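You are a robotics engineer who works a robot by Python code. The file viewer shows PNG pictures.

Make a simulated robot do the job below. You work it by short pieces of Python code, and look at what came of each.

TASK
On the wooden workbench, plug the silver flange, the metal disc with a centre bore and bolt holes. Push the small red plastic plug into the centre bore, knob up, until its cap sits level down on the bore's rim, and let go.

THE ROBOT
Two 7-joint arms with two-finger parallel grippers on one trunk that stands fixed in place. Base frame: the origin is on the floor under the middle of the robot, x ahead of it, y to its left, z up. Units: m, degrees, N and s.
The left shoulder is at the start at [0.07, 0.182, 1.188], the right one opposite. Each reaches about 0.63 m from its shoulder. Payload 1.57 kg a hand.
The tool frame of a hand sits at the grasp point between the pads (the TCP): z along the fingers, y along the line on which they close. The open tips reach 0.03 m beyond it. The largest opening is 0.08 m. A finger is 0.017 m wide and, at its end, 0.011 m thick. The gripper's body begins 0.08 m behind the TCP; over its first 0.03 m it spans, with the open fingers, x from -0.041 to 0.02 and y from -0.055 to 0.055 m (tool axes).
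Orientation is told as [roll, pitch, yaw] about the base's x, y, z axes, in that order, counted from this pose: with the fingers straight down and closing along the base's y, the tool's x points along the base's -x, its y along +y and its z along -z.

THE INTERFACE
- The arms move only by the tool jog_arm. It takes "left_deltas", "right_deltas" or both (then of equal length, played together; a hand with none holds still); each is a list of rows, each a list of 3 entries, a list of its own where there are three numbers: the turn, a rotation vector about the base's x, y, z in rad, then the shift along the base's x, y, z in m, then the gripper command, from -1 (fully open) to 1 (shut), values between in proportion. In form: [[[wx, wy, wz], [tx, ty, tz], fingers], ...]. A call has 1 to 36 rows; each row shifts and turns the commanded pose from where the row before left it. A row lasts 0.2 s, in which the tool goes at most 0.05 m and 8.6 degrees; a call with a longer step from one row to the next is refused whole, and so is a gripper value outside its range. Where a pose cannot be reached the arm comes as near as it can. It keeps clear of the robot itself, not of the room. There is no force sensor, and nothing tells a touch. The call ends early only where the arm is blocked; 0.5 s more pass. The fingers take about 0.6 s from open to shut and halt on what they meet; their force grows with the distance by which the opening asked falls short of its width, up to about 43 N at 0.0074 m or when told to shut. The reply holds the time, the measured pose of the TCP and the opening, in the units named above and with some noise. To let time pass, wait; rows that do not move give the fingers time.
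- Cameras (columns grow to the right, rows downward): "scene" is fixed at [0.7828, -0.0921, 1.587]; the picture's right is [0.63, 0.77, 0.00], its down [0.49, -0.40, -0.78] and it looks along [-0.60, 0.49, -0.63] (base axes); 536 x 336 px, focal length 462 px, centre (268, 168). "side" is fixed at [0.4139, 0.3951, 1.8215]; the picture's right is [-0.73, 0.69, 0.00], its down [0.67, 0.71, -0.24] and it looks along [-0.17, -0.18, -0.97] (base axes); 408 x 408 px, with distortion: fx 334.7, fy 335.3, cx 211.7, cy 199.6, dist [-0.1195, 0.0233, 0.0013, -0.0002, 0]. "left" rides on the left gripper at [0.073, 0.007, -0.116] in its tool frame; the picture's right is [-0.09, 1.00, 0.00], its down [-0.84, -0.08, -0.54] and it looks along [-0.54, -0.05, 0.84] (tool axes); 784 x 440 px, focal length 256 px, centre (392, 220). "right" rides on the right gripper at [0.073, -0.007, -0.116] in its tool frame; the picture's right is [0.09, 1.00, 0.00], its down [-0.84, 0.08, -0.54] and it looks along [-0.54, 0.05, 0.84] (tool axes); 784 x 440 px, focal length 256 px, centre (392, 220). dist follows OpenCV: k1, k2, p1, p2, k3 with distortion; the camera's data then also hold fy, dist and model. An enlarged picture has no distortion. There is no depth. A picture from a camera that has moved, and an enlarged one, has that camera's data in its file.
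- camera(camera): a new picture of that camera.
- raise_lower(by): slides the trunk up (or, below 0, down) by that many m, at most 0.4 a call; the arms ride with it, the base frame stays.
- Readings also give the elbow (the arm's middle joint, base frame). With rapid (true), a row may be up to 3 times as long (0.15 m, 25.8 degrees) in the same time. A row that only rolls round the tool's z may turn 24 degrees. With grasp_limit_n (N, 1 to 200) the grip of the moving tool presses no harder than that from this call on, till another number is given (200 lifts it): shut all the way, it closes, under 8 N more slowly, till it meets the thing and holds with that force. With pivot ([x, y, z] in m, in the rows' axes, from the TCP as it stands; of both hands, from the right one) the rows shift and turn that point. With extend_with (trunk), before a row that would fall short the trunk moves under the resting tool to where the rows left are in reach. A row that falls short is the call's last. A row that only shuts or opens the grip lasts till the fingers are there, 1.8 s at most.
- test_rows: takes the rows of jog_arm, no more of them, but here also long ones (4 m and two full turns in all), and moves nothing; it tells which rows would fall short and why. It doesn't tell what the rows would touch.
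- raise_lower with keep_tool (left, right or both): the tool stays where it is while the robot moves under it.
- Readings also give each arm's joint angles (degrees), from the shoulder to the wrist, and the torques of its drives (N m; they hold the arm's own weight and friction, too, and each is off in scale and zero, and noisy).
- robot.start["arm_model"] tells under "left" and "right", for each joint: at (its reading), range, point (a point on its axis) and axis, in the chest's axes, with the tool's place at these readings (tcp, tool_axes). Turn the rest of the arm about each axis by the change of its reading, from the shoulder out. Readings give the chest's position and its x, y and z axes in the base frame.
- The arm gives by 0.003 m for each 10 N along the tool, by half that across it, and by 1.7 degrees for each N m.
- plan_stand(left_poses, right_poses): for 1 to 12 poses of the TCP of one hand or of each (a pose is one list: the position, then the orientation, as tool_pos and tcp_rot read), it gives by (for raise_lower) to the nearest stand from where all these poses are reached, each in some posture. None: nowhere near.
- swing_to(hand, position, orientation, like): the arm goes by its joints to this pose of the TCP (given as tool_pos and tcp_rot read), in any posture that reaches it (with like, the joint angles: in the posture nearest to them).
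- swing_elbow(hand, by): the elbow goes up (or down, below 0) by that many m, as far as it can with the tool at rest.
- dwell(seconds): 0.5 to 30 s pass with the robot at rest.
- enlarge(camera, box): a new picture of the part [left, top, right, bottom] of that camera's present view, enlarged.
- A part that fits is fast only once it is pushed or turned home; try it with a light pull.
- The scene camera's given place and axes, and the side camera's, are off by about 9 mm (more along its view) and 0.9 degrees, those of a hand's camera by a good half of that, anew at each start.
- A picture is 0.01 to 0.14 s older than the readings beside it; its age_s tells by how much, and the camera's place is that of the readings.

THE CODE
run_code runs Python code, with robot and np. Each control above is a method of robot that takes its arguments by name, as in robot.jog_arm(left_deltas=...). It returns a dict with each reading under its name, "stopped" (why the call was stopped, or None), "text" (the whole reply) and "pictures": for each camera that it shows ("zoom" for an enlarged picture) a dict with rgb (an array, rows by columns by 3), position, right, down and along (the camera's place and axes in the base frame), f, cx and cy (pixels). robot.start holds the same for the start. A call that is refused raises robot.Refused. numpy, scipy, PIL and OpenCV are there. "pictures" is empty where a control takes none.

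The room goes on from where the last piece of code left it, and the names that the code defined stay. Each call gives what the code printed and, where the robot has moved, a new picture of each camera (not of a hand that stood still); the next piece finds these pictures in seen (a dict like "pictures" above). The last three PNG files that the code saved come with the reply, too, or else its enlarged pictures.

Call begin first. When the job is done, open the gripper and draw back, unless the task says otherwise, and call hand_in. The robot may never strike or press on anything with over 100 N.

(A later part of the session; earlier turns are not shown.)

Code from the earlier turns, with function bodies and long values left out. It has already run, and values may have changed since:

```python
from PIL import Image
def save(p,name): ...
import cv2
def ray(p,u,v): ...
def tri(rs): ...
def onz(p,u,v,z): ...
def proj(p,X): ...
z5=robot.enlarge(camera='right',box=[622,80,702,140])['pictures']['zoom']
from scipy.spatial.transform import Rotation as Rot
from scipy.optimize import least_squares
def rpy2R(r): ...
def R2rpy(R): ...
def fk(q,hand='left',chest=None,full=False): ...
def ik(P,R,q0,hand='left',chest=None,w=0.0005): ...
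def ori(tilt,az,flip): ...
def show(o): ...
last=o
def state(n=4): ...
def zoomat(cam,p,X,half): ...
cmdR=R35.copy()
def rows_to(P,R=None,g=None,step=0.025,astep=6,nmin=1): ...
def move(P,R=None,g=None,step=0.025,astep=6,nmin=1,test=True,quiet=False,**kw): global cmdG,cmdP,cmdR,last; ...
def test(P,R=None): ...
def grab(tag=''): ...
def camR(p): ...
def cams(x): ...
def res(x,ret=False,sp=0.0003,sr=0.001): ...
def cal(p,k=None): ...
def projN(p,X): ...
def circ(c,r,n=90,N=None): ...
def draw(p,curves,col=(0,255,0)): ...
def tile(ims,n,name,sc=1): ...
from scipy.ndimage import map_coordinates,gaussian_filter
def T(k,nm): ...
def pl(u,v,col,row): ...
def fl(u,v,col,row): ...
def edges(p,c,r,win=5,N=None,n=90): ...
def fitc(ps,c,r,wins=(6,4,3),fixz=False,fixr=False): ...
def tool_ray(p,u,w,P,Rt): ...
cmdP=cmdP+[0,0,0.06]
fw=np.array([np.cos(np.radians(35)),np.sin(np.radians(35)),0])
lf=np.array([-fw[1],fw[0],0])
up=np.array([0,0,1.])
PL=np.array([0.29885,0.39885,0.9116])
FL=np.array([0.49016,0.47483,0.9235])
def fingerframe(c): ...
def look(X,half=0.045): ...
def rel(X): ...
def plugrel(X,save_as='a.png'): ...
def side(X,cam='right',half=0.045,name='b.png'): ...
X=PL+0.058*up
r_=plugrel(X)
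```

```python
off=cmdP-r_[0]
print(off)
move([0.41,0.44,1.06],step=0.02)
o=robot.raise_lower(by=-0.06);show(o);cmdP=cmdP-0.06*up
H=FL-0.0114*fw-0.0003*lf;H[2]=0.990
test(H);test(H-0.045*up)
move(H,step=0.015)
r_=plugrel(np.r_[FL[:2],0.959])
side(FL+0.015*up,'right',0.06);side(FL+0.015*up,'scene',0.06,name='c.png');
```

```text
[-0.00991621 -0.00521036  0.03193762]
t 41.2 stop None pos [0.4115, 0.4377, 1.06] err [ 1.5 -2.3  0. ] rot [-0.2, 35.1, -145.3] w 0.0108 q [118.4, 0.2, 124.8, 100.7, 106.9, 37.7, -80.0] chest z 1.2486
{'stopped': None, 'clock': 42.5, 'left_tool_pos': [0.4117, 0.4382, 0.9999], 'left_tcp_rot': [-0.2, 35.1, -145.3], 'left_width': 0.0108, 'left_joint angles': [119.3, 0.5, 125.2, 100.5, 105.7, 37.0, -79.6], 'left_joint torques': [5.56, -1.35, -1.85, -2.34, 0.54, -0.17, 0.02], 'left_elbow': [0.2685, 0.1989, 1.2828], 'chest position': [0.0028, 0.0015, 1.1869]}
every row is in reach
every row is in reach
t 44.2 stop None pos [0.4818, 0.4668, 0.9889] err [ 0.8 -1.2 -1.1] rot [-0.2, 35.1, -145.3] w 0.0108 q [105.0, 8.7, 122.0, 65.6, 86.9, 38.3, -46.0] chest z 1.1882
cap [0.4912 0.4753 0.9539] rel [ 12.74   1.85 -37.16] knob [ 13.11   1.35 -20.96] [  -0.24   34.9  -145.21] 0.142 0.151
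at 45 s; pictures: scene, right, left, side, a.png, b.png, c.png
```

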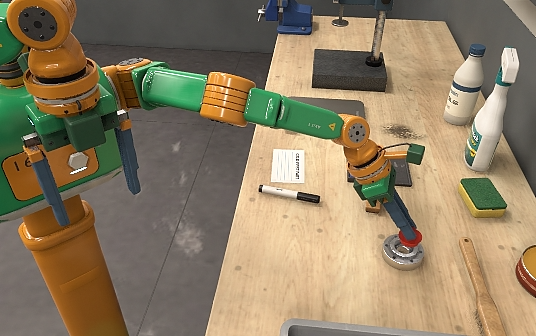

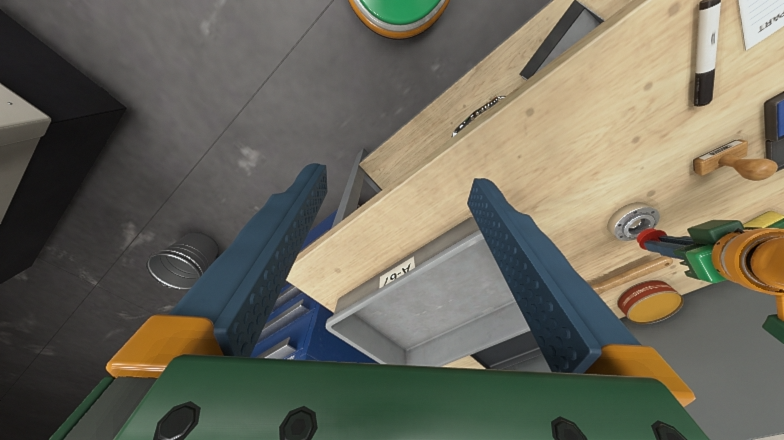

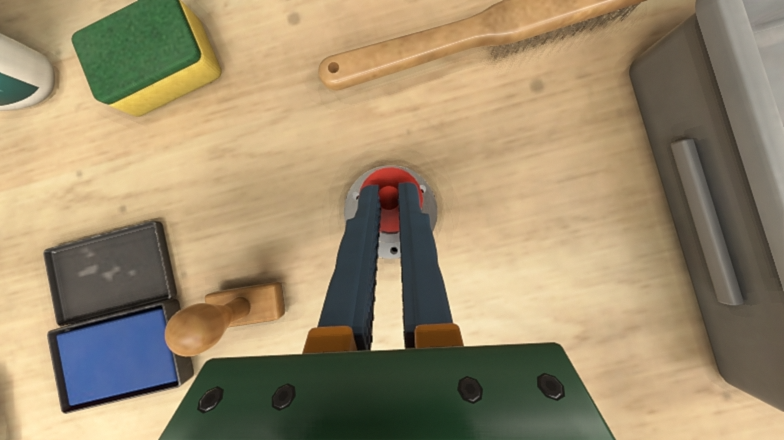

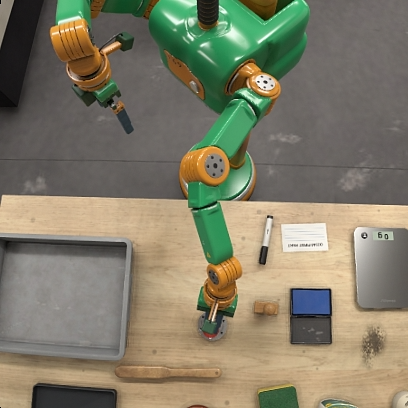

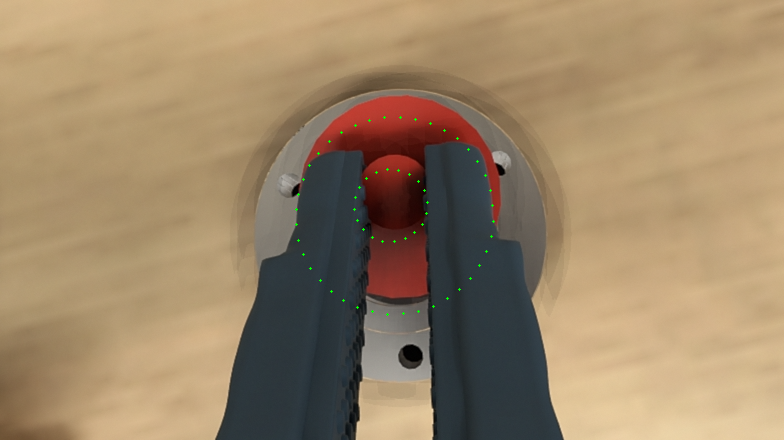

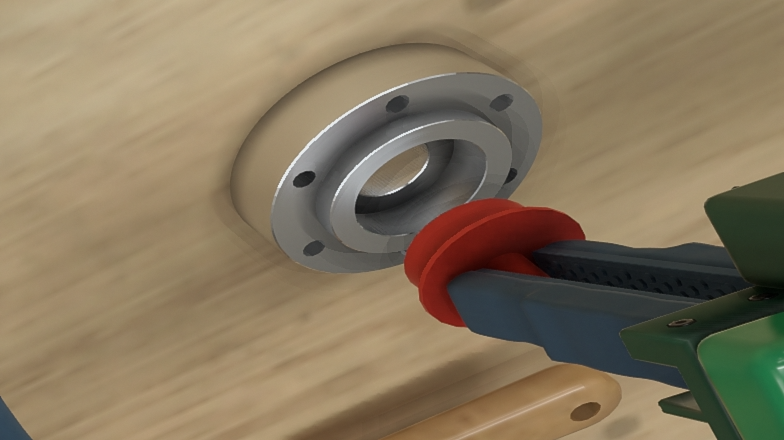

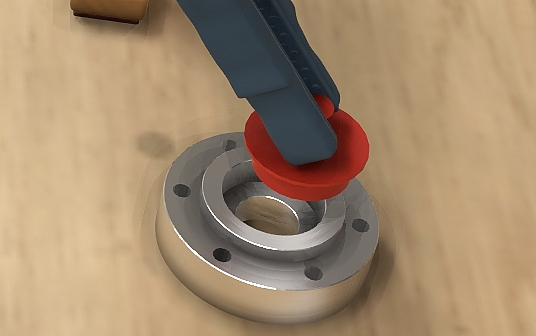

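```python
def plug2(X,name='a.png',gk=None,gc=None):
    o,z=look(X)
    Pf,Rf=fingerframe(z)
    # red mask edges
    im=z['rgb'].astype(float);r,g,b=im[...,0],im[...,1],im[...,2]
    red=gaussian_filter((r-g)/(r+g+10),0.7)
    m=(red>0.3).astype(np.uint8)
    cs,_=cv2.findContours(m,cv2.RETR_EXTERNAL,cv2.CHAIN_APPROX_NONE)
    pts=np.vstack([c[:,0] for c in cs if len(c)>15]).astype(float)+0.5
    hull=cv2.convexHull(pts.astype(np.float32))[:,0]
    (cu,cv_),rr=cv2.minEnclosingCircle(hull)
    o_,d=ray(z,cu,cv_);dist=0.02092*z['f']/(rr+0.5)/(d@z['along']);c0=o_+d*dist
    x,e2=fitc([z],c0,0.02092,wins=(3,3,2),fixr=True)
    best=None
    for df in (-2,-1,0,1,2):
        xk,e=fitc([z],x[:3]+[0,0,0.0166]+df*0.001*fw,0.00698,wins=(4,3),fixr=True,fixz=True)
        if best is None or e<best[1]: best=(xk,e)
    xk,e=best
    print('t',o['clock'],'w',o['left_width'],'cap',x[:3].round(4),'rel',rel(x[:3]-Pf).round(2),'knob-cap',rel(xk[:3]-x[:3]).round(2),R2rpy(Rf).round(2),round(e,3),round(e2,3))
    Image.fromarray(draw(z,[circ(x[:3],x[3],40),circ(xk[:3],xk[3],20)])).save(name)
    return x[:3],xk[:3],Pf,Rf,z
X=np.r_[FL[:2],0.959]
r_=plug2(X,'b.png')
robot.dwell(seconds=2)
r_=plug2(X)
```

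```text
t 45.2 w 0.0108 cap [0.495  0.4759 0.9577] rel [ 16.2    0.28 -33.45] knob-cap [-1.07 -0.13 16.6 ] [  -0.24   34.91 -145.22] 0.038 0.056
t 47.7 w 0.0108 cap [0.495  0.4759 0.9577] rel [ 16.2    0.27 -33.42] knob-cap [-1.07 -0.17 16.6 ] [  -0.24   34.91 -145.22] 0.043 0.054
at 48 s; pictures: scene, side, b.png, a.png
```

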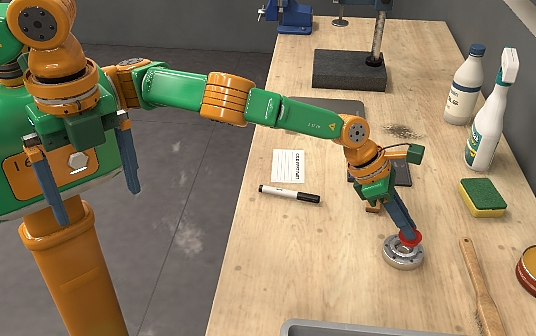

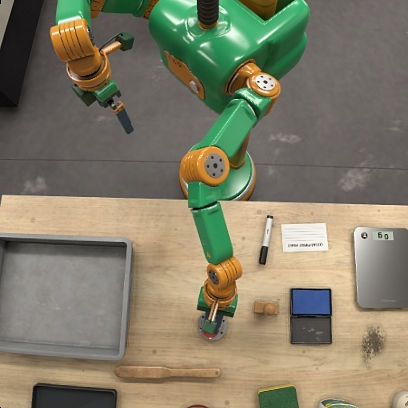

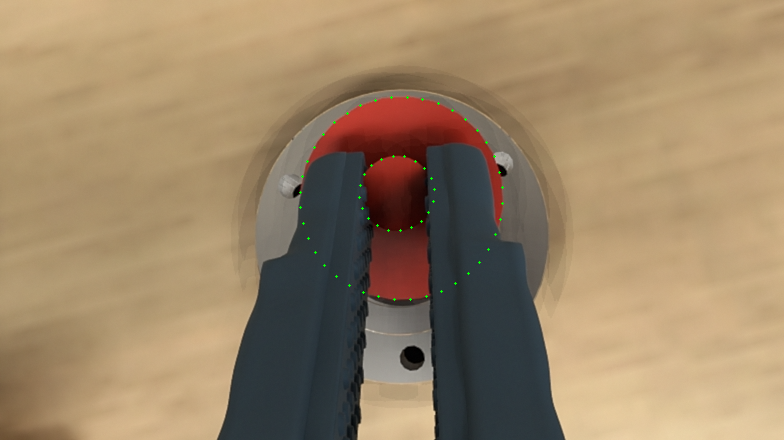

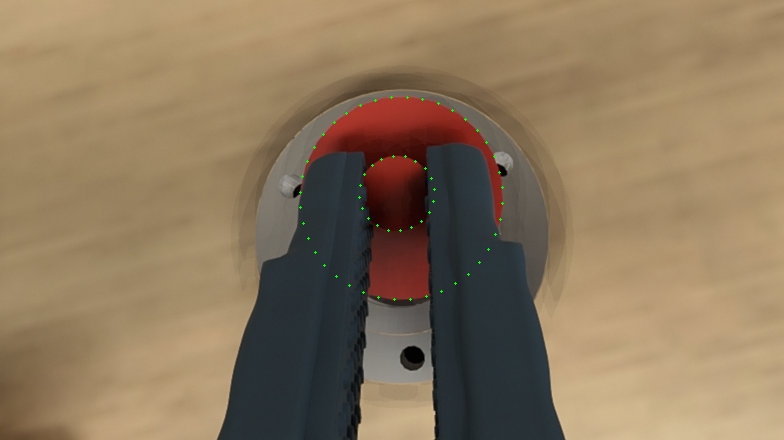

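```python
def cls(z):
    im=z['rgb'].astype(float);r,g,b=im[...,0],im[...,1],im[...,2]
    blue=((b>r*1.15+2)&(r<90)).astype(np.uint8);red=((r-g)/(r+g+10)>0.3).astype(np.uint8)
    return blue,red
def keep(E,m,k=7):
    md=cv2.dilate(m,np.ones((k,k),np.uint8));E=E[(E[:,0]>1)&(E[:,0]<783)&(E[:,1]>1)&(E[:,1]<439)]
    return E[md[E[:,1].astype(int),E[:,0].astype(int)]==0]
def planeres(z,E,c,N,r):
    d=np.array([ray(z,*e)[1] for e in E]);o=z['position']
    Q=o+d*(((c-o)@N)/(d@N))[:,None];return (np.linalg.norm(Q-c,axis=1)-r)*1000
def fitplug(z,c0,t0=(0,0)):
    blue,red=cls(z);x=np.r_[c0,t0]
    def Nn(x): n=up+x[3]*fw+x[4]*lf;return n/np.linalg.norm(n)
    for w in (4,3,2):
        N=Nn(x)
        E1=keep(edges(z,x[:3],0.02092,w,N,180),blue);E2=keep(edges(z,x[:3]+0.0166*N,0.00698,w,N,120),blue)
        f=lambda x:np.r_[planeres(z,E1,x[:3],Nn(x),0.02092),planeres(z,E2,x[:3]+0.0166*Nn(x),Nn(x),0.00698)]
        o=least_squares(f,x,loss='soft_l1',f_scale=0.05,x_scale=[.001]*3+[.05]*2);x=o.x
    return x[:3],Nn(x),np.median(abs(o.fun))
def fitfl(z,c0):
    blue,red=cls(z);m=blue|red;x=np.array(c0,float);zz=c0[2]
    for w in (10,5,3):
        E1=keep(edges(z,x-0.0064*up,0.03776,w,None,180),m,11);E2=keep(edges(z,x,0.02501,min(w,4),None,180),m,11)
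        f=lambda x:np.r_[planeres(z,E1,x-0.0064*up,up,0.03776),planeres(z,E2,x,up,0.02501) if len(E2) else [],(x[2]-zz)*300]
        o=least_squares(f,x,loss='soft_l1',f_scale=0.05,x_scale=.001);x=o.x
    return x,np.median(abs(o.fun))
def meas(name='a.png'):
    global FLn
    p=robot.camera(camera='left')['pictures']['left'];Pf,Rf=fingerframe(cal(p))
    import io,contextlib
    with contextlib.redirect_stdout(io.StringIO()):
        c,k,Pf,Rf,z=plug2(Pf+0.015*fw-0.033*up,name)
    t=(k-c)/0.0166
    c,N,e=fitplug(z,c,(t@fw,t@lf));FLn,e2=fitfl(z,np.r_[FLn[:2],FL[2]])
    bot=c-0.013*N
    print('cap-bore',rel(c-FLn).round(2),'bottom-bore',rel(bot-FLn).round(2),'tilt fw,lf',np.degrees([N@fw,N@lf]).round(2),'in grip',(Rf.T@(c-Pf)*1000).round(1),'flange',FLn.round(4),round(e,3),round(e2,3))
    Image.fromarray(draw(z,[circ(c,0.02092,40,N),circ(c+0.0166*N,0.00698,20,N),circ(FLn,0.02501,40),circ(FLn-0.0064*up,0.03776,60)])).save(name)
    return c,N,FLn.copy()
FLn=FL.copy()
c,N,F_=meas()
w=np.cross(N,up);Rn=Rot.from_rotvec(w).as_matrix()@cmdR
Pn=np.r_[F_[:2],c[2]]+Rot.from_rotvec(w).apply(cmdP-c)
print(Pn,cmdP,R2rpy(Rn));test(Pn,Rn);test(Pn-0.045*up,Rn)
print(ik(Pn,Rn,np.array(last['left_joint angles'])),ik(Pn-0.04*up,Rn,np.array(last['left_joint angles'])))
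```

```text
cap-bore [ 4.68 -2.97 34.05] bottom-bore [ 5.41 -2.94 21.07] tilt fw,lf [-3.2  -0.15] in grip [-6.2 -0.2 37.1] flange [0.4894 0.4756 0.9231] 0.045 0.071
[0.47692463 0.46893325 0.9908303 ] [0.48099374 0.46804548 0.99      ] [   0.18189757   31.79811131 -144.89983223]
every row is in reach
every row is in reach
(array([103.17233175,  10.79810237, 119.13535099,  59.64436817,
        81.91362747,  43.87652066, -38.52610902]), np.float64(0.0002731254631570762), np.float64(0.00010691900016456148)) (array([ 97.20298247,  12.6464015 , 123.08902001,  56.88998531,
        85.43900636,  39.24216182, -40.55473601]), np.float64(0.0003198511610834853), np.float64(8.778135633308366e-05))
at 48 s; pictures: scene, side, a.png
```

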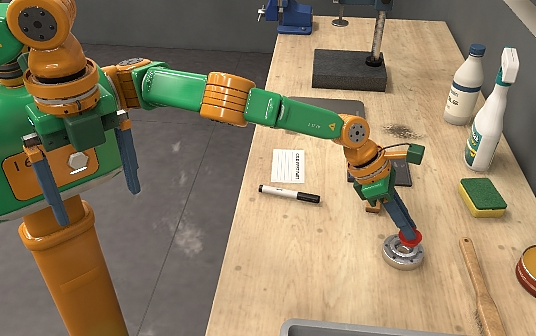

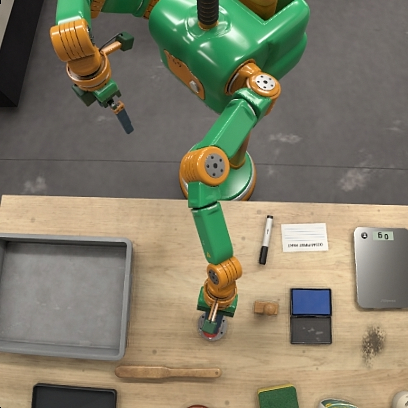

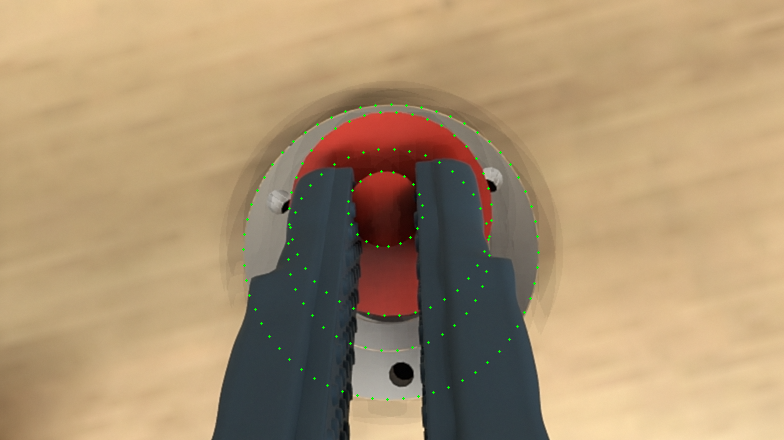

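```python
move(Pn,Rn,step=0.003,astep=1.5)
c,N,F_=meas('b.png')
d=F_-c;d[2]=0
move(cmdP+d-(c[2]-0.013-F_[2]-0.006)*up,step=0.004)
c,N,F_=meas()
side(FL+0.01*up,'scene',0.05,name='c.png');print(last['left_joint torques'])
```

```text
t 49.3 stop None pos [0.477, 0.4684, 0.9902] err [ 0.1 -0.5 -0.6] rot [0.0, 32.0, -144.8] w 0.0108 q [104.2, 9.9, 119.7, 62.2, 82.7, 42.8, -40.3] chest z 1.1882
cap-bore [-0.64  0.54 34.36] bottom-bore [-0.57  0.53 21.36] tilt fw,lf [-0.31  0.06] in grip [-6.3 -0.2 37.2] flange [0.4901 0.4754 0.9224] 0.049 0.073
t 51.0 stop None pos [0.4794, 0.4687, 0.9742] err [ 1.6 -0.2 -1.3] rot [0.1, 32.0, -144.8] w 0.0108 q [101.8, 10.7, 120.9, 60.6, 83.8, 41.4, -40.4] chest z 1.1882
cap-bore [ 1.05  0.08 19.39] bottom-bore [1.15 0.04 6.39] tilt fw,lf [-0.43  0.18] in grip [-6.2 -0.1 37.1] flange [0.4902 0.4759 0.923 ] 0.048 0.074
[7.32, -1.18, -1.96, -1.7, 0.29, -0.33, 0.03]
at 52 s; pictures: scene, left, side, b.png, a.png, c.png
```

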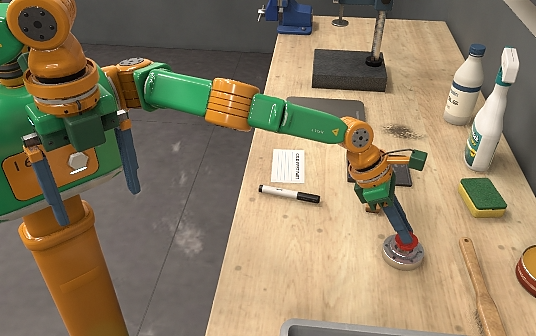

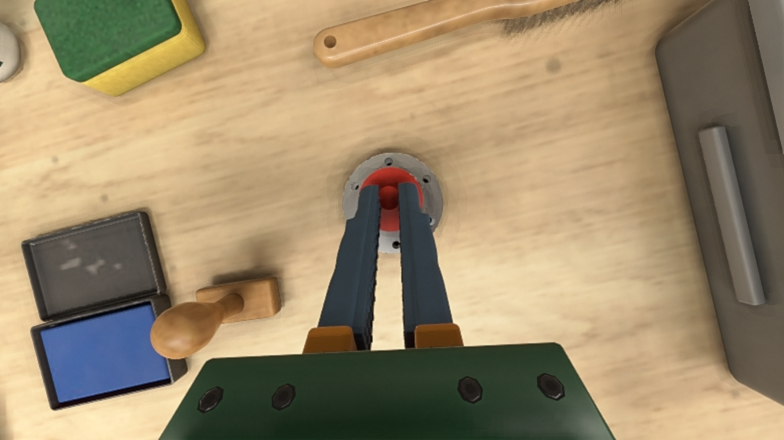

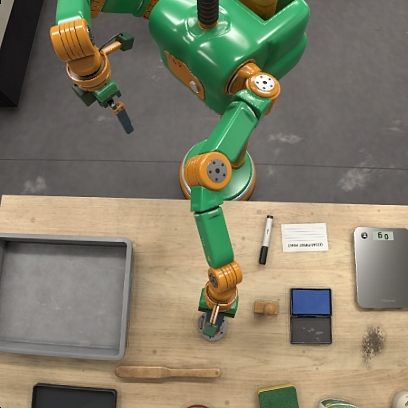

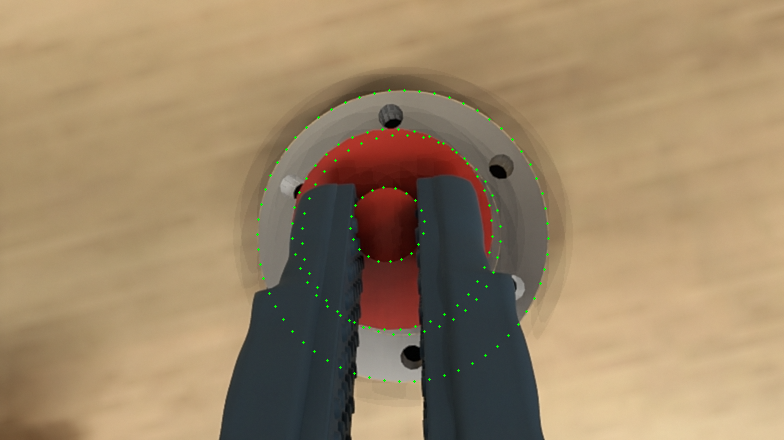

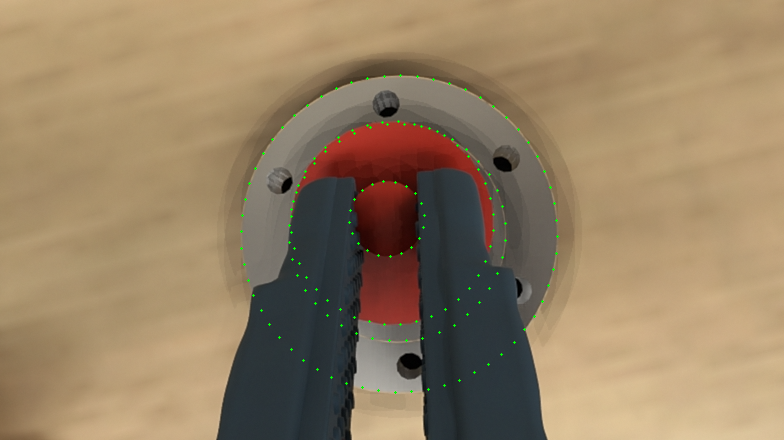

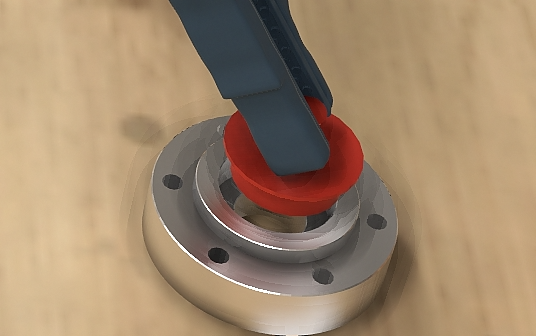

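```python
d=F_-c;d[2]=0
move(cmdP+d-0.004*up,step=0.002)
c,N,F_=meas('b.png');print(last['left_joint torques'])
d=F_-c;d[2]=0
if np.linalg.norm(d)>0.0004:
    move(cmdP+d*0.8-0.0005*up,step=0.002)
    c,N,F_=meas();print(last['left_joint torques'])
side(FL+0.01*up,'scene',0.05,name='c.png');
```

```text
t 52.4 stop None pos [0.4785, 0.468, 0.9699] err [ 1.6 -0.2 -1.6] rot [0.1, 32.0, -144.8] w 0.0108 q [101.4, 10.6, 121.5, 61.0, 84.4, 40.7, -41.1] chest z 1.1882
cap-bore [-0.   -0.5  15.09] bottom-bore [ 0.09 -0.54  2.09] tilt fw,lf [-0.4   0.19] in grip [-6.2 -0.1 37.1] flange [0.4912 0.4763 0.9235] 0.046 0.087
[6.84, -0.59, -1.79, -1.92, 0.4, -0.43, 0.02]
t 53.6 stop None pos [0.4764, 0.466, 0.9704] err [-0.3 -2.5 -0.6] rot [0.0, 32.0, -144.8] w 0.0108 q [101.6, 10.4, 121.6, 61.6, 84.6, 40.6, -41.6] chest z 1.1882
cap-bore [-0.56 -0.31 14.65] bottom-bore [-0.47 -0.36  1.65] tilt fw,lf [-0.42  0.2 ] in grip [-6.2 -0.1 37.1] flange [0.4897 0.4748 0.9234] 0.046 0.103
[6.61, -0.49, -2.03, -2.08, 0.22, -0.39, 0.07]
at 54 s; pictures: scene, left, side, b.png, a.png, c.png
```

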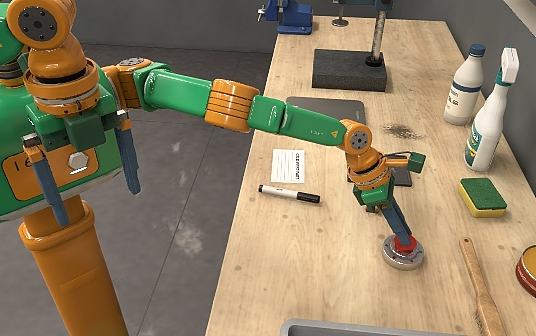

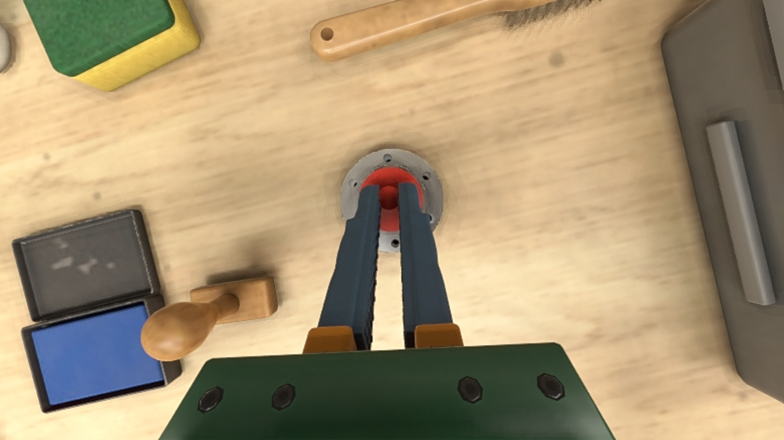

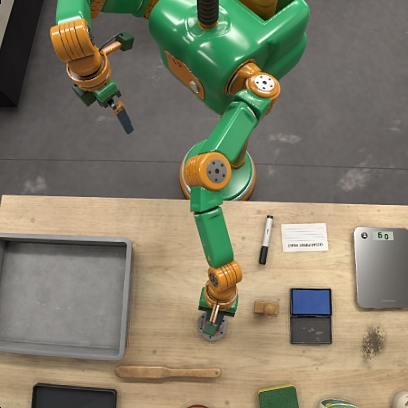

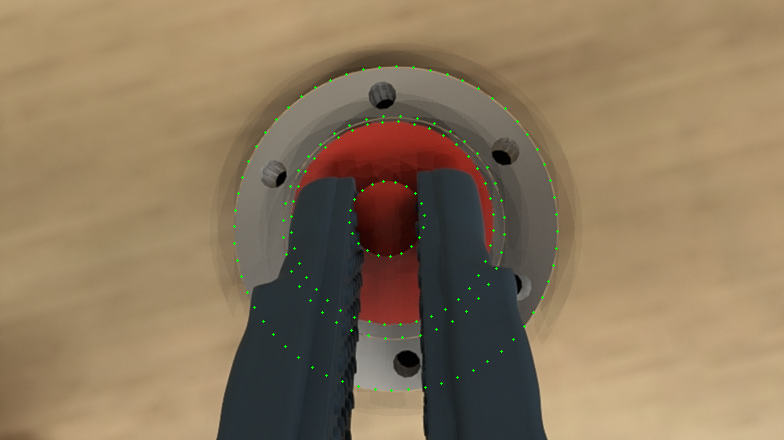

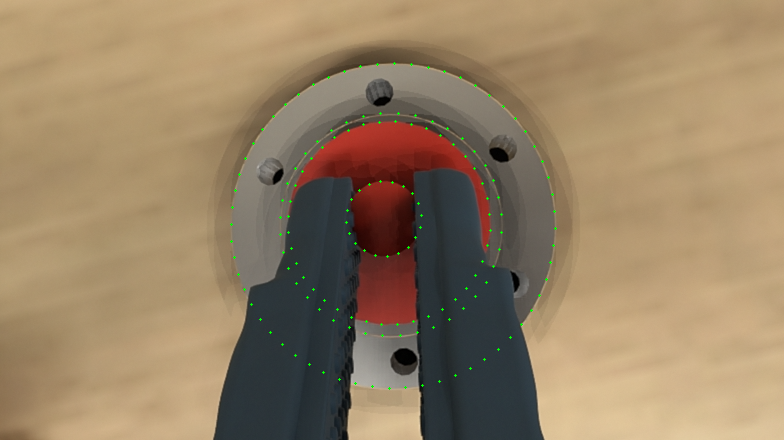

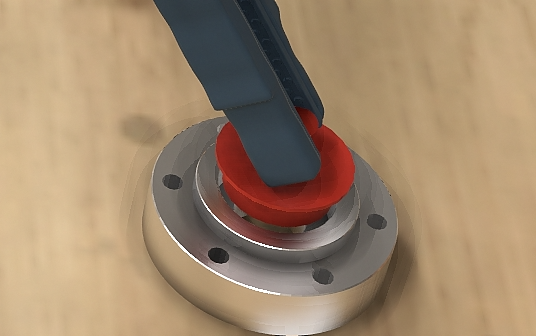

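```python
move(cmdP+0.0004*fw+0.0003*lf-0.001*up)
move(cmdP-0.004*up,step=0.001)
c,N,F_=meas();print(last['left_joint torques'])
side(FL+0.01*up,'scene',0.05,name='c.png');
```

```text
t 54.8 stop None pos [0.4774, 0.4674, 0.969] err [ 0.5 -1.6 -1. ] rot [0.1, 32.0, -144.8] w 0.0108 q [101.3, 10.6, 121.6, 61.2, 84.7, 40.5, -41.5] chest z 1.1882
t 56.0 stop None pos [0.4782, 0.4682, 0.9655] err [ 1.3 -0.8 -0.5] rot [0.0, 32.0, -144.8] w 0.0108 q [100.5, 10.9, 121.9, 60.5, 84.9, 40.1, -41.4] chest z 1.1882
cap-bore [ 0.22 -0.13  9.86] bottom-bore [ 0.33 -0.17 -3.14] tilt fw,lf [-0.46  0.19] in grip [-6.1 -0.1 37. ] flange [0.4892 0.4743 0.9233] 0.046 0.101
[7.0, -0.33, -1.76, -1.94, 0.41, -0.39, 0.01]
at 57 s; pictures: scene, left, side, a.png, c.png
```

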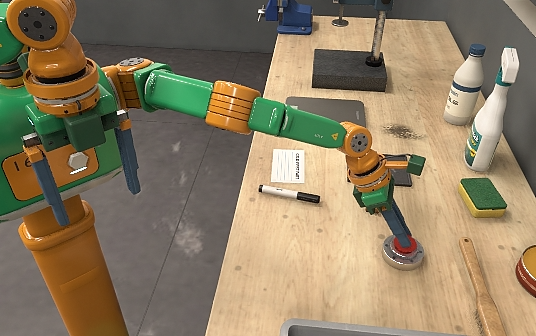

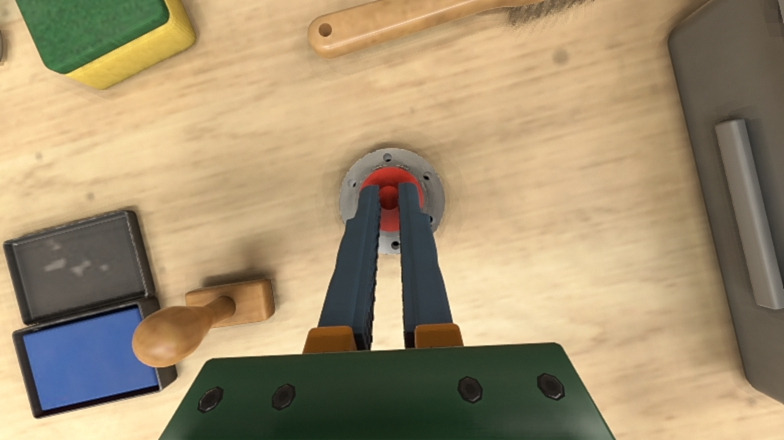

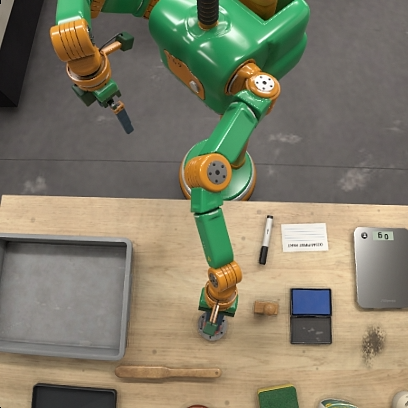

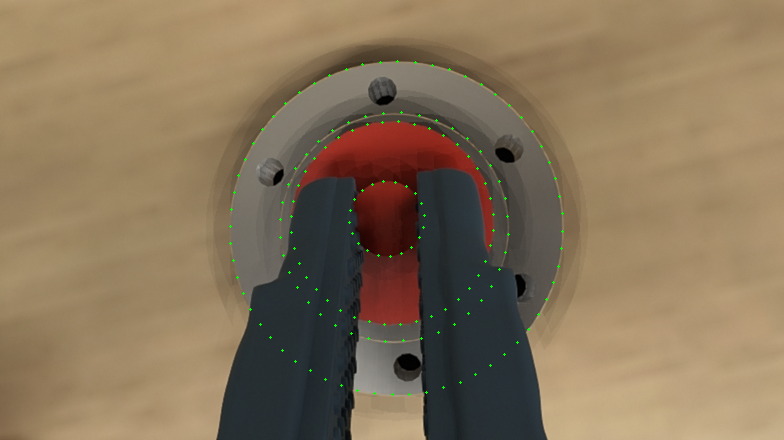

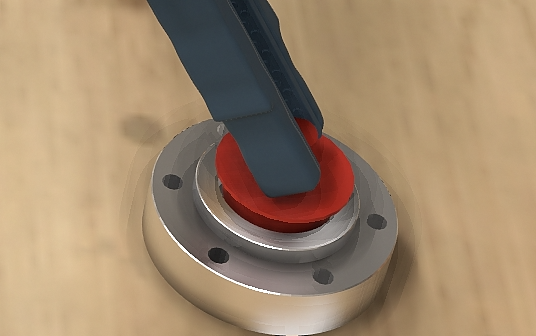

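```python
for i in range(3):
    h0=c[2]-F_[2]
    move(cmdP-0.003*up,step=0.001)
    c,N,F_=meas();print(last['left_joint torques'])
    if h0-(c[2]-F_[2])<0.001 or abs(N@fw)>0.04: break
side(FL+0.005*up,'scene',0.04,name='c.png');side(FL+0.005*up,'right',0.04,name='b.png');
```

```text
t 57.7 stop None pos [0.4788, 0.4677, 0.9616] err [ 1.9 -1.3 -1.4] rot [0.0, 32.0, -144.8] w 0.0108 q [100.0, 11.0, 122.3, 60.4, 85.3, 39.7, -41.7] chest z 1.1882
cap-bore [-0.06 -0.17  6.4 ] bottom-bore [ 0.01 -0.19 -6.6 ] tilt fw,lf [-0.31  0.09] in grip [-6.1 -0.1 36.9] flange [0.4911 0.4748 0.9224] 0.045 0.067
[6.92, -0.3, -1.85, -1.91, 0.41, -0.35, 0.01]
t 59.6 stop None pos [0.4783, 0.4688, 0.9587] err [ 1.4 -0.2 -1.3] rot [0.1, 32.0, -144.8] w 0.0108 q [99.5, 11.4, 122.5, 59.8, 85.5, 39.5, -41.7] chest z 1.1882
cap-bore [0.49 0.49 3.48] bottom-bore [ 0.53  0.48 -9.52] tilt fw,lf [-0.2   0.06] in grip [-6.1 -0.1 36.9] flange [0.4911 0.4757 0.9224] 0.045 0.106
[6.94, -0.43, -1.97, -1.92, 0.26, -0.38, 0.04]
t 61.3 stop None pos [0.4781, 0.4672, 0.958] err [ 1.2 -1.8  1. ] rot [0.0, 32.3, -144.9] w 0.0108 q [99.0, 11.4, 122.7, 59.5, 85.8, 39.1, -41.7] chest z 1.1882
cap-bore [-0.25  0.07  2.15] bottom-bore [ -0.18   0.08 -10.85] tilt fw,lf [-0.35 -0.02] in grip [-6.2 -0.1 37. ] flange [0.4898 0.4754 0.9234] 0.046 0.097
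[3.72, -0.25, -0.58, -0.58, -0.15, 0.58, 0.1]
at 62 s; pictures: scene, left, side, a.png, c.png, b.png
```

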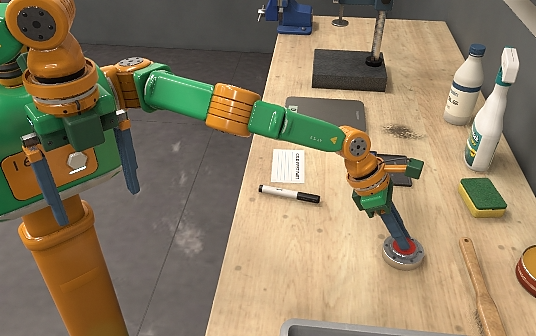

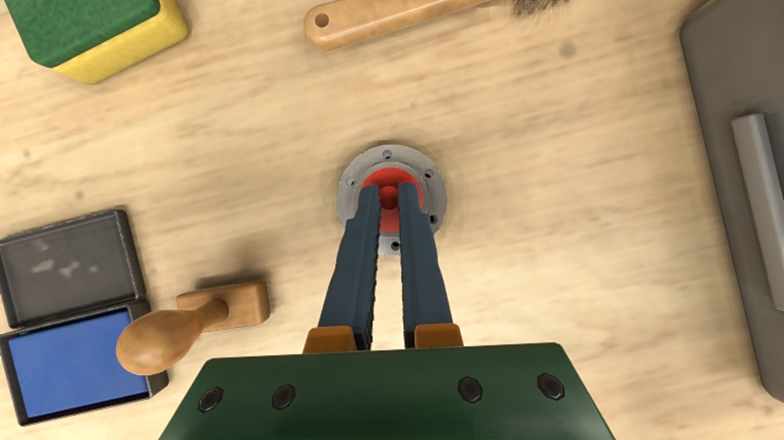

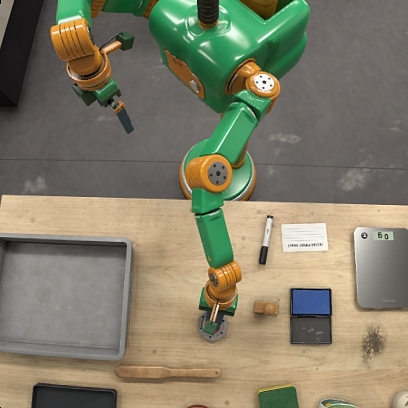

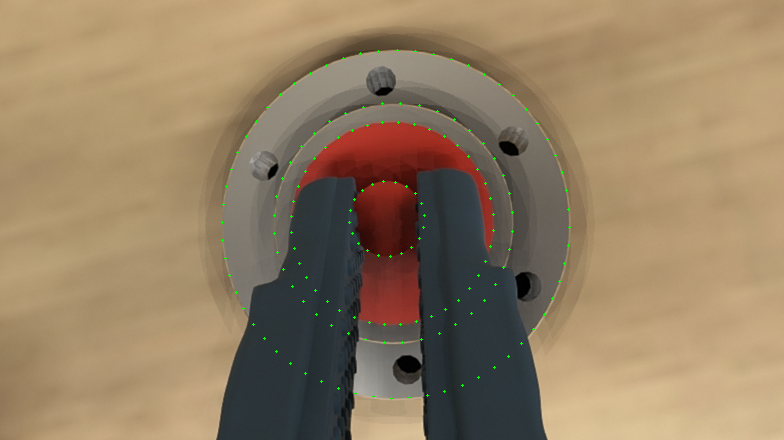

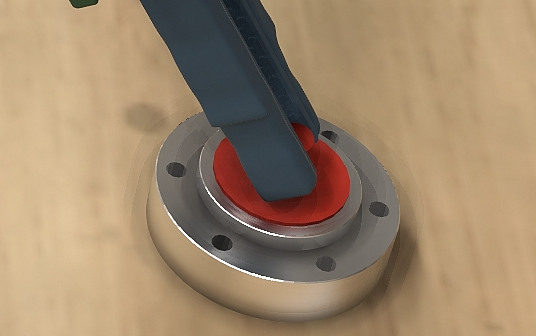

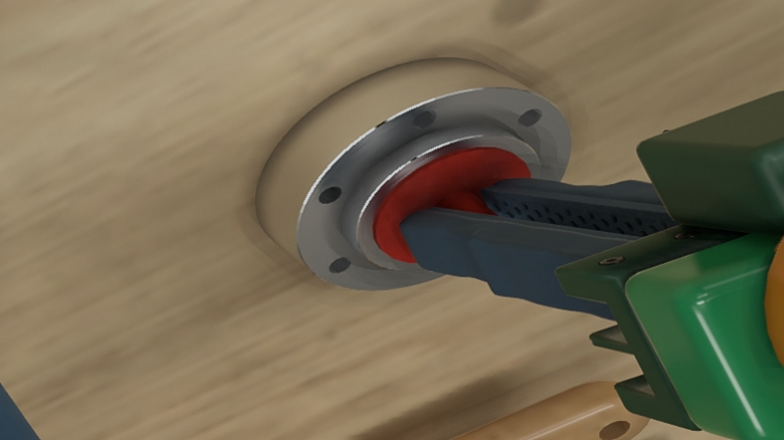

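```python
tq0=np.array([6.94,-0.43,-1.97,-1.92,0.26,-0.38,0.04])
def force(o):
    q=np.array(o['left_joint angles']);p0,_=fk(q);Jm=np.array([(fk(q+np.eye(7)[i]*0.01)[0]-p0)/np.radians(0.01) for i in range(7)])
    F=np.linalg.lstsq(Jm,np.array(o['left_joint torques'])-tq0,rcond=None)[0];return (rel(F)/1000).round(1)
print(force(last))
for i in range(2):
    move(cmdP-0.0022*up+0.0004*fw,step=0.001)
    c,N,F_=meas();print(last['left_joint torques'],force(last))
side(FL+0.005*up,'scene',0.04,name='c.png');
```

```text
[-1.9 -0.2 -6.9]
t 62.5 stop None pos [0.4781, 0.4671, 0.9579] err [ 0.9 -2.1  3.1] rot [0.0, 32.3, -144.9] w 0.0108 q [98.6, 11.7, 122.5, 58.6, 85.5, 39.3, -41.0] chest z 1.189
cap-bore [-0.27  0.05  2.08] bottom-bore [ -0.2    0.05 -10.92] tilt fw,lf [-0.32  0.01] in grip [-6.2 -0.1 37.1] flange [0.4898 0.4754 0.9233] 0.046 0.099
[3.58, -1.03, -0.27, 0.08, -0.2, 0.6, 0.05] [-5.3 -1.1 -5.9]
t 63.7 stop None pos [0.478, 0.467, 0.9578] err [ 0.5 -2.4  5.2] rot [-0.1, 32.4, -144.9] w 0.0108 q [98.4, 11.8, 122.6, 58.4, 85.7, 39.1, -41.0] chest z 1.1872
cap-bore [-0.28  0.03  1.96] bottom-bore [ -0.25   0.02 -11.04] tilt fw,lf [-0.16  0.05] in grip [-6.3 -0.1 37. ] flange [0.4888 0.476  0.9234] 0.047 0.105
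[1.05, -0.52, 0.64, 0.35, -0.45, 1.16, 0.09] [ -2.3  -0.9 -13.2]
at 64 s; pictures: scene, side, a.png, c.png
```

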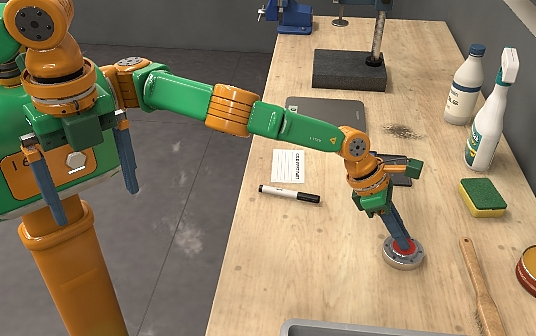

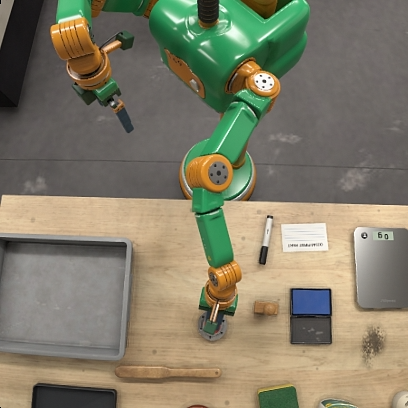

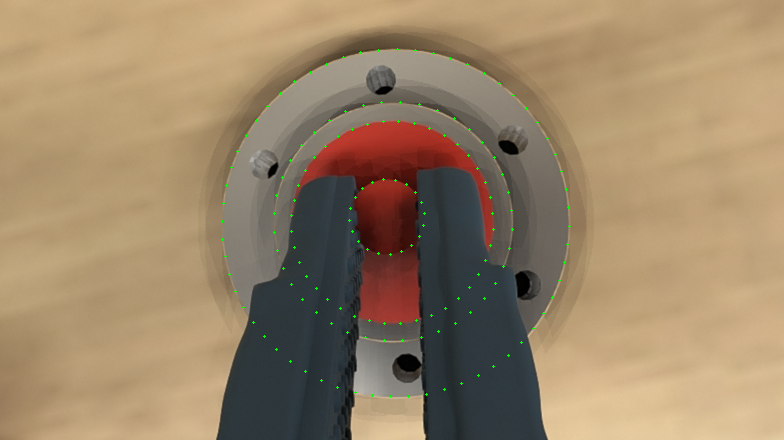

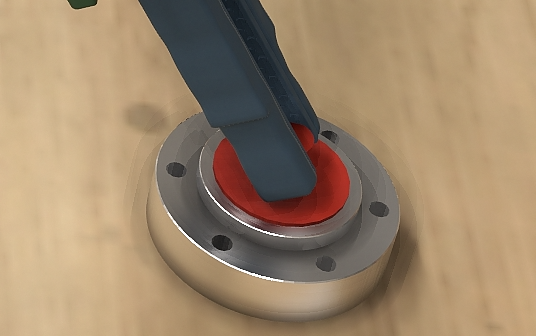

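```python
for i in range(2):
    move(cmdP-0.002*up+0.0002*fw,step=0.001)
    c,N,F_=meas();print(last['left_joint torques'],force(last))
side(FL+0.005*up,'scene',0.04,name='b.png')
move(cmdP+0.0095*up-0.0012*fw,step=0.002)
c,N,F_=meas();print(last['left_joint torques'],force(last))
side(FL+0.005*up,'scene',0.04,name='c.png');
```

```text
t 64.9 stop None pos [0.478, 0.4669, 0.9577] err [ 0.3 -2.7  7.1] rot [-0.2, 32.7, -144.9] w 0.0108 q [98.2, 11.8, 122.7, 58.2, 85.9, 38.8, -41.0] chest z 1.1876
cap-bore [-0.29  0.01  1.93] bottom-bore [-3.200e-01 -1.000e-02 -1.107e+01] tilt fw,lf [0.12 0.06] in grip [-6.3 -0.1 36.9] flange [0.4894 0.4764 0.9243] 0.046 0.099
[-0.69, -0.76, 1.44, 1.02, -0.72, 1.79, 0.08] [ -4.   -1.5 -16.6]
t 66.3 stop None pos [0.4779, 0.4667, 0.9575] err [ 0.  -3.   8.9] rot [-0.2, 33.3, -144.8] w 0.0108 q [98.2, 11.7, 123.1, 58.8, 86.6, 37.9, -42.1] chest z 1.1881
cap-bore [-0.33 -0.    1.88] bottom-bore [ -0.33  -0.   -11.12] tilt fw,lf [0.02 0.01] in grip [-6.3 -0.1 36.8] flange [0.4911 0.4753 0.9227] 0.047 0.101
[-3.67, -0.66, 2.86, 3.42, -1.42, 2.8, 0.05] [-11.8  -1.4 -20.2]
t 68.1 stop None pos [0.4783, 0.4671, 0.958] err [ 1.4 -1.9 -0.1] rot [0.1, 32.2, -144.8] w 0.0108 q [99.1, 11.3, 122.6, 59.6, 85.9, 39.2, -41.7] chest z 1.1871
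cap-bore [-0.13 -0.21  2.23] bottom-bore [ -0.34  -0.25 -10.77] tilt fw,lf [0.93 0.19] in grip [-6.3 -0.1 36.8] flange [0.4903 0.4756 0.9229] 0.046 0.105
[6.62, -0.74, -1.68, -1.89, 0.19, -0.02, 0.05] [-1.2 -0.7 -0.3]
at 69 s; pictures: scene, side, b.png, a.png, c.png
```

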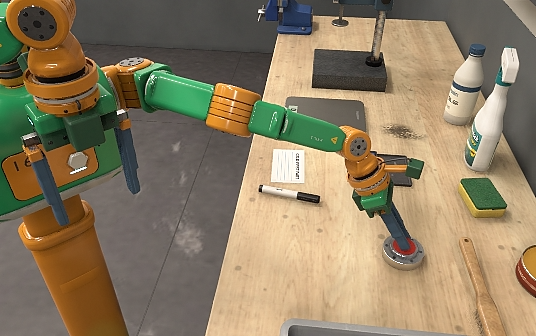

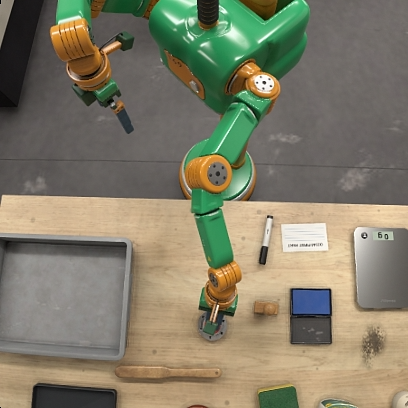

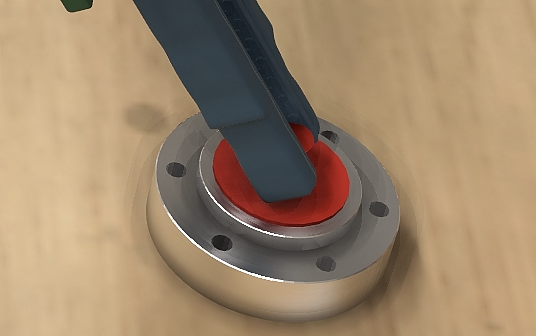

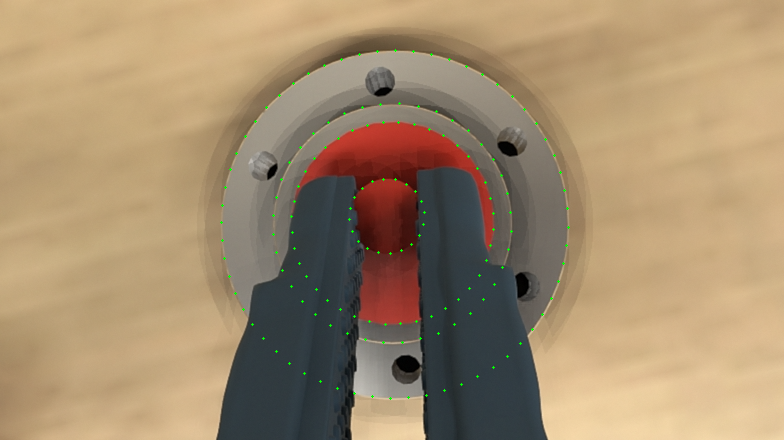

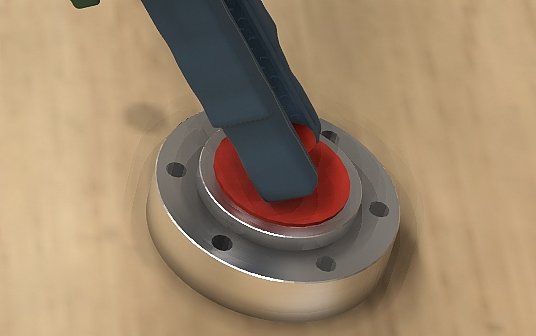

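```python
move(cmdP+0.002*up,step=0.001)
c,N,F_=meas();print(last['left_joint torques'],force(last))
side(FL+0.005*up,'scene',0.04,name='c.png');
# plug's body and cap thickness from the first oblique picture
Image.fromarray(cv2.resize(z5['rgb'].astype(np.uint8)[80:360,220:560],None,fx=3,fy=3,interpolation=cv2.INTER_CUBIC)).save('b.png')
o_,d_=ray(z5,402,218);print(np.degrees(np.arccos(-d_[2])),(PL-z5['position'])@z5['along']/z5['f'])
```

```text
t 69.5 stop None pos [0.4786, 0.4675, 0.9599] err [ 1.7 -1.5 -0.2] rot [0.1, 32.1, -144.7] w 0.0108 q [99.5, 11.2, 122.4, 59.9, 85.6, 39.6, -41.7] chest z 1.187
cap-bore [ 0.25 -0.34  3.81] bottom-bore [-0.   -0.44 -9.19] tilt fw,lf [1.11 0.42] in grip [-6.3 -0.1 36.7] flange [0.4907 0.4758 0.9228] 0.046 0.104
[7.26, -1.43, -2.02, -1.65, 0.27, -0.36, 0.07] [-3.1 -1.1  2.2]
45.12043282293873 0.00020860194853527565
at 70 s; pictures: scene, side, a.png, c.png, b.png
```

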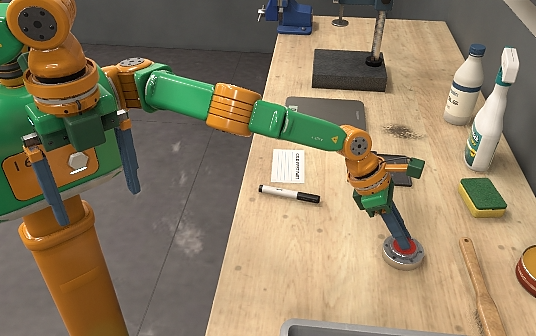

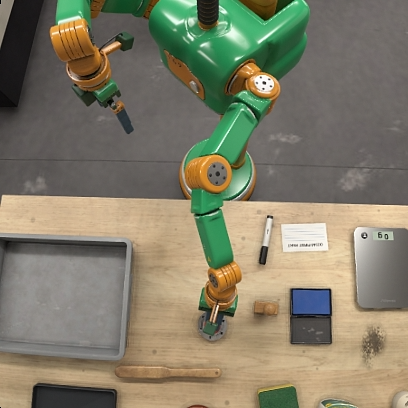

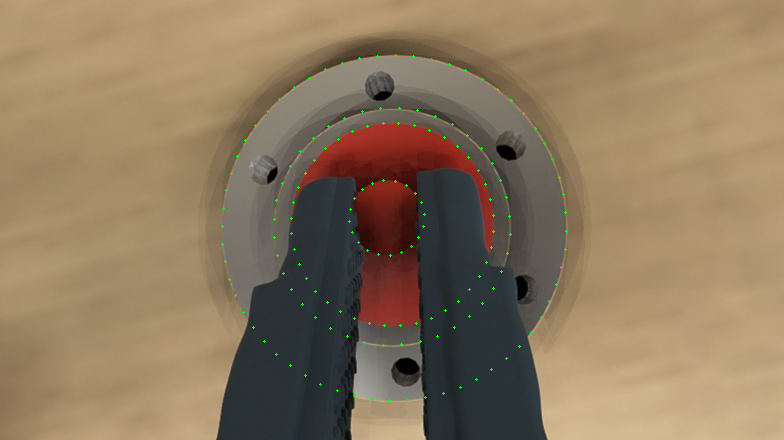

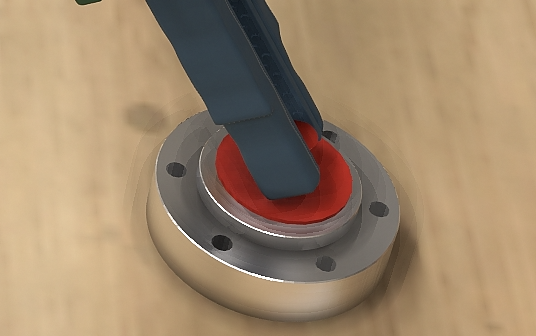

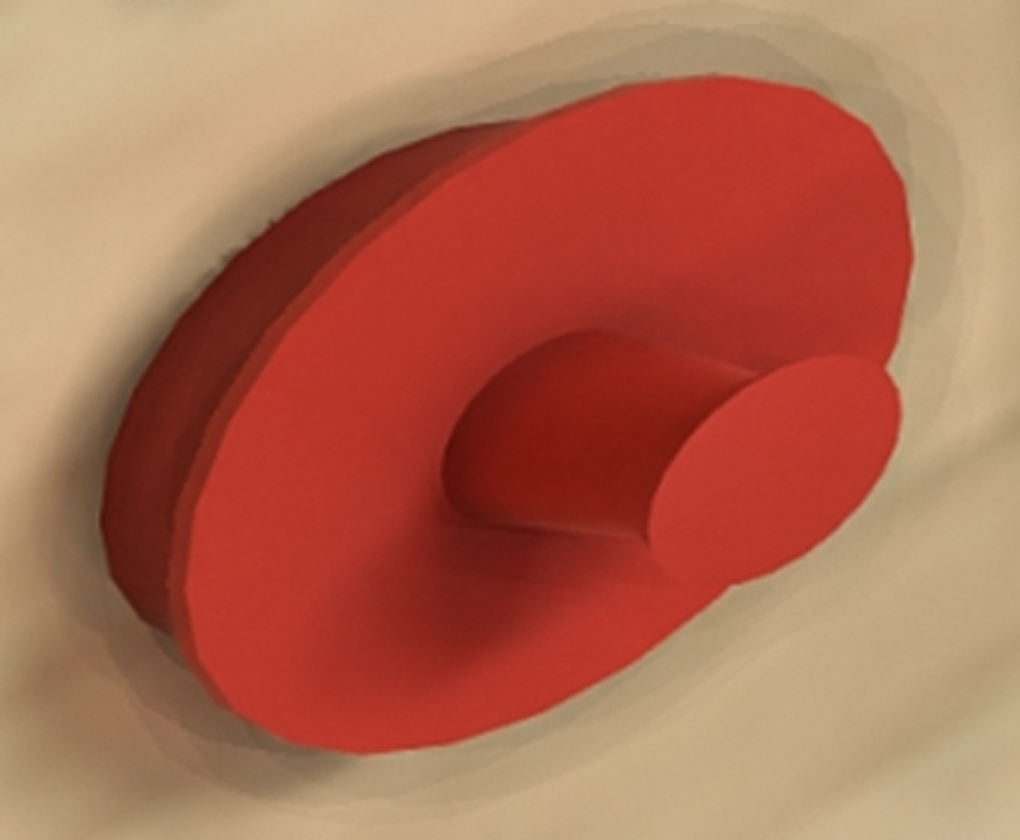

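```python
w=np.cross(N,up);Rn=Rot.from_rotvec(w).as_matrix()@cmdR
Pn=np.r_[F_[:2],c[2]]+Rot.from_rotvec(w).apply(cmdP-c)
move(Pn,Rn)
move(cmdP-0.0055*up,step=0.001)
c,N,F_=meas();print(last['left_joint torques'],force(last))
move(cmdP+0.003*up,step=0.001)
c,N,F_=meas();print(last['left_joint torques'],force(last))
move(cmdP,g=0.4,nmin=4)
move(cmdP+0.012*up,step=0.003)
move(cmdP+0.02*up,g=-1,step=0.005)
o,z=look(F_);save(z,'a.png')
c,N,e=fitplug(z,F_+0.002*up);Fq,e2=fitfl(z,F_);print(rel(c-Fq).round(2),np.degrees([N@fw,N@lf]).round(2),Fq,e,e2)
side(FL+0.005*up,'scene',0.04,name='c.png');side(FL+0.005*up,'right',0.04,name='b.png');
```

```text
t 70.5 stop None pos [0.4786, 0.4691, 0.9588] err [ 2.5  0.5 -1. ] rot [-0.3, 33.0, -144.8] w 0.0108 q [100.0, 10.7, 123.1, 61.8, 87.2, 38.0, -44.1] chest z 1.187
t 72.0 stop None pos [0.477, 0.4662, 0.9572] err [ 0.9 -2.4  2.9] rot [-0.3, 33.2, -144.8] w 0.0108 q [99.4, 11.0, 123.5, 61.3, 87.7, 37.5, -44.3] chest z 1.1874
cap-bore [-0.18 -0.12  1.94] bottom-bore [ -0.19  -0.13 -11.06] tilt fw,lf [0.06 0.02] in grip [-6.3 -0.1 36.8] flange [0.4904 0.4769 0.922 ] 0.046 0.105
[3.25, 0.25, -0.2, 0.66, -0.49, 0.8, -0.01] [-6.8  0.5 -5.9]
t 73.3 stop None pos [0.4769, 0.4665, 0.9572] err [ 0.8 -2.1 -0.1] rot [-0.2, 33.0, -144.9] w 0.0108 q [99.7, 10.9, 123.5, 61.7, 87.7, 37.7, -44.6] chest z 1.1874
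cap-bore [-0.27  0.23  1.96] bottom-bore [ -0.31   0.23 -11.04] tilt fw,lf [ 0.18 -0.  ] in grip [-6.3 -0.1 36.8] flange [0.4894 0.4753 0.923 ] 0.045 0.107
[6.3, -0.73, -1.81, -0.76, 0.05, -0.25, 0.02] [-4.8  0.   0.8]
t 75.0 stop None pos [0.4772, 0.4676, 0.9571] err [ 1.1 -1.  -0.2] rot [-0.2, 32.9, -145.1] w 0.0246 q [99.7, 10.8, 123.5, 61.8, 87.7, 37.7, -44.6] chest z 1.1867
t 76.3 stop None pos [0.4781, 0.4673, 0.9682] err [ 2.  -1.3 -1.1] rot [-0.2, 32.9, -145.2] w 0.0246 q [101.4, 10.2, 122.2, 62.6, 86.5, 39.1, -43.7] chest z 1.1867
t 77.8 stop None pos [0.4772, 0.4683, 0.9878] err [ 1.1 -0.3 -1.5] rot [-0.2, 32.8, -145.0] w 0.0798 q [104.3, 9.3, 119.9, 63.7, 84.3, 41.8, -42.3] chest z 1.1867
[-0.03  0.37  1.03] [-0.52 -0.99] [0.49024364 0.4759909  0.92297389] 0.05044999114799803 0.10734275347711042
at 78 s; pictures: scene, left, side, a.png, c.png, b.png
```

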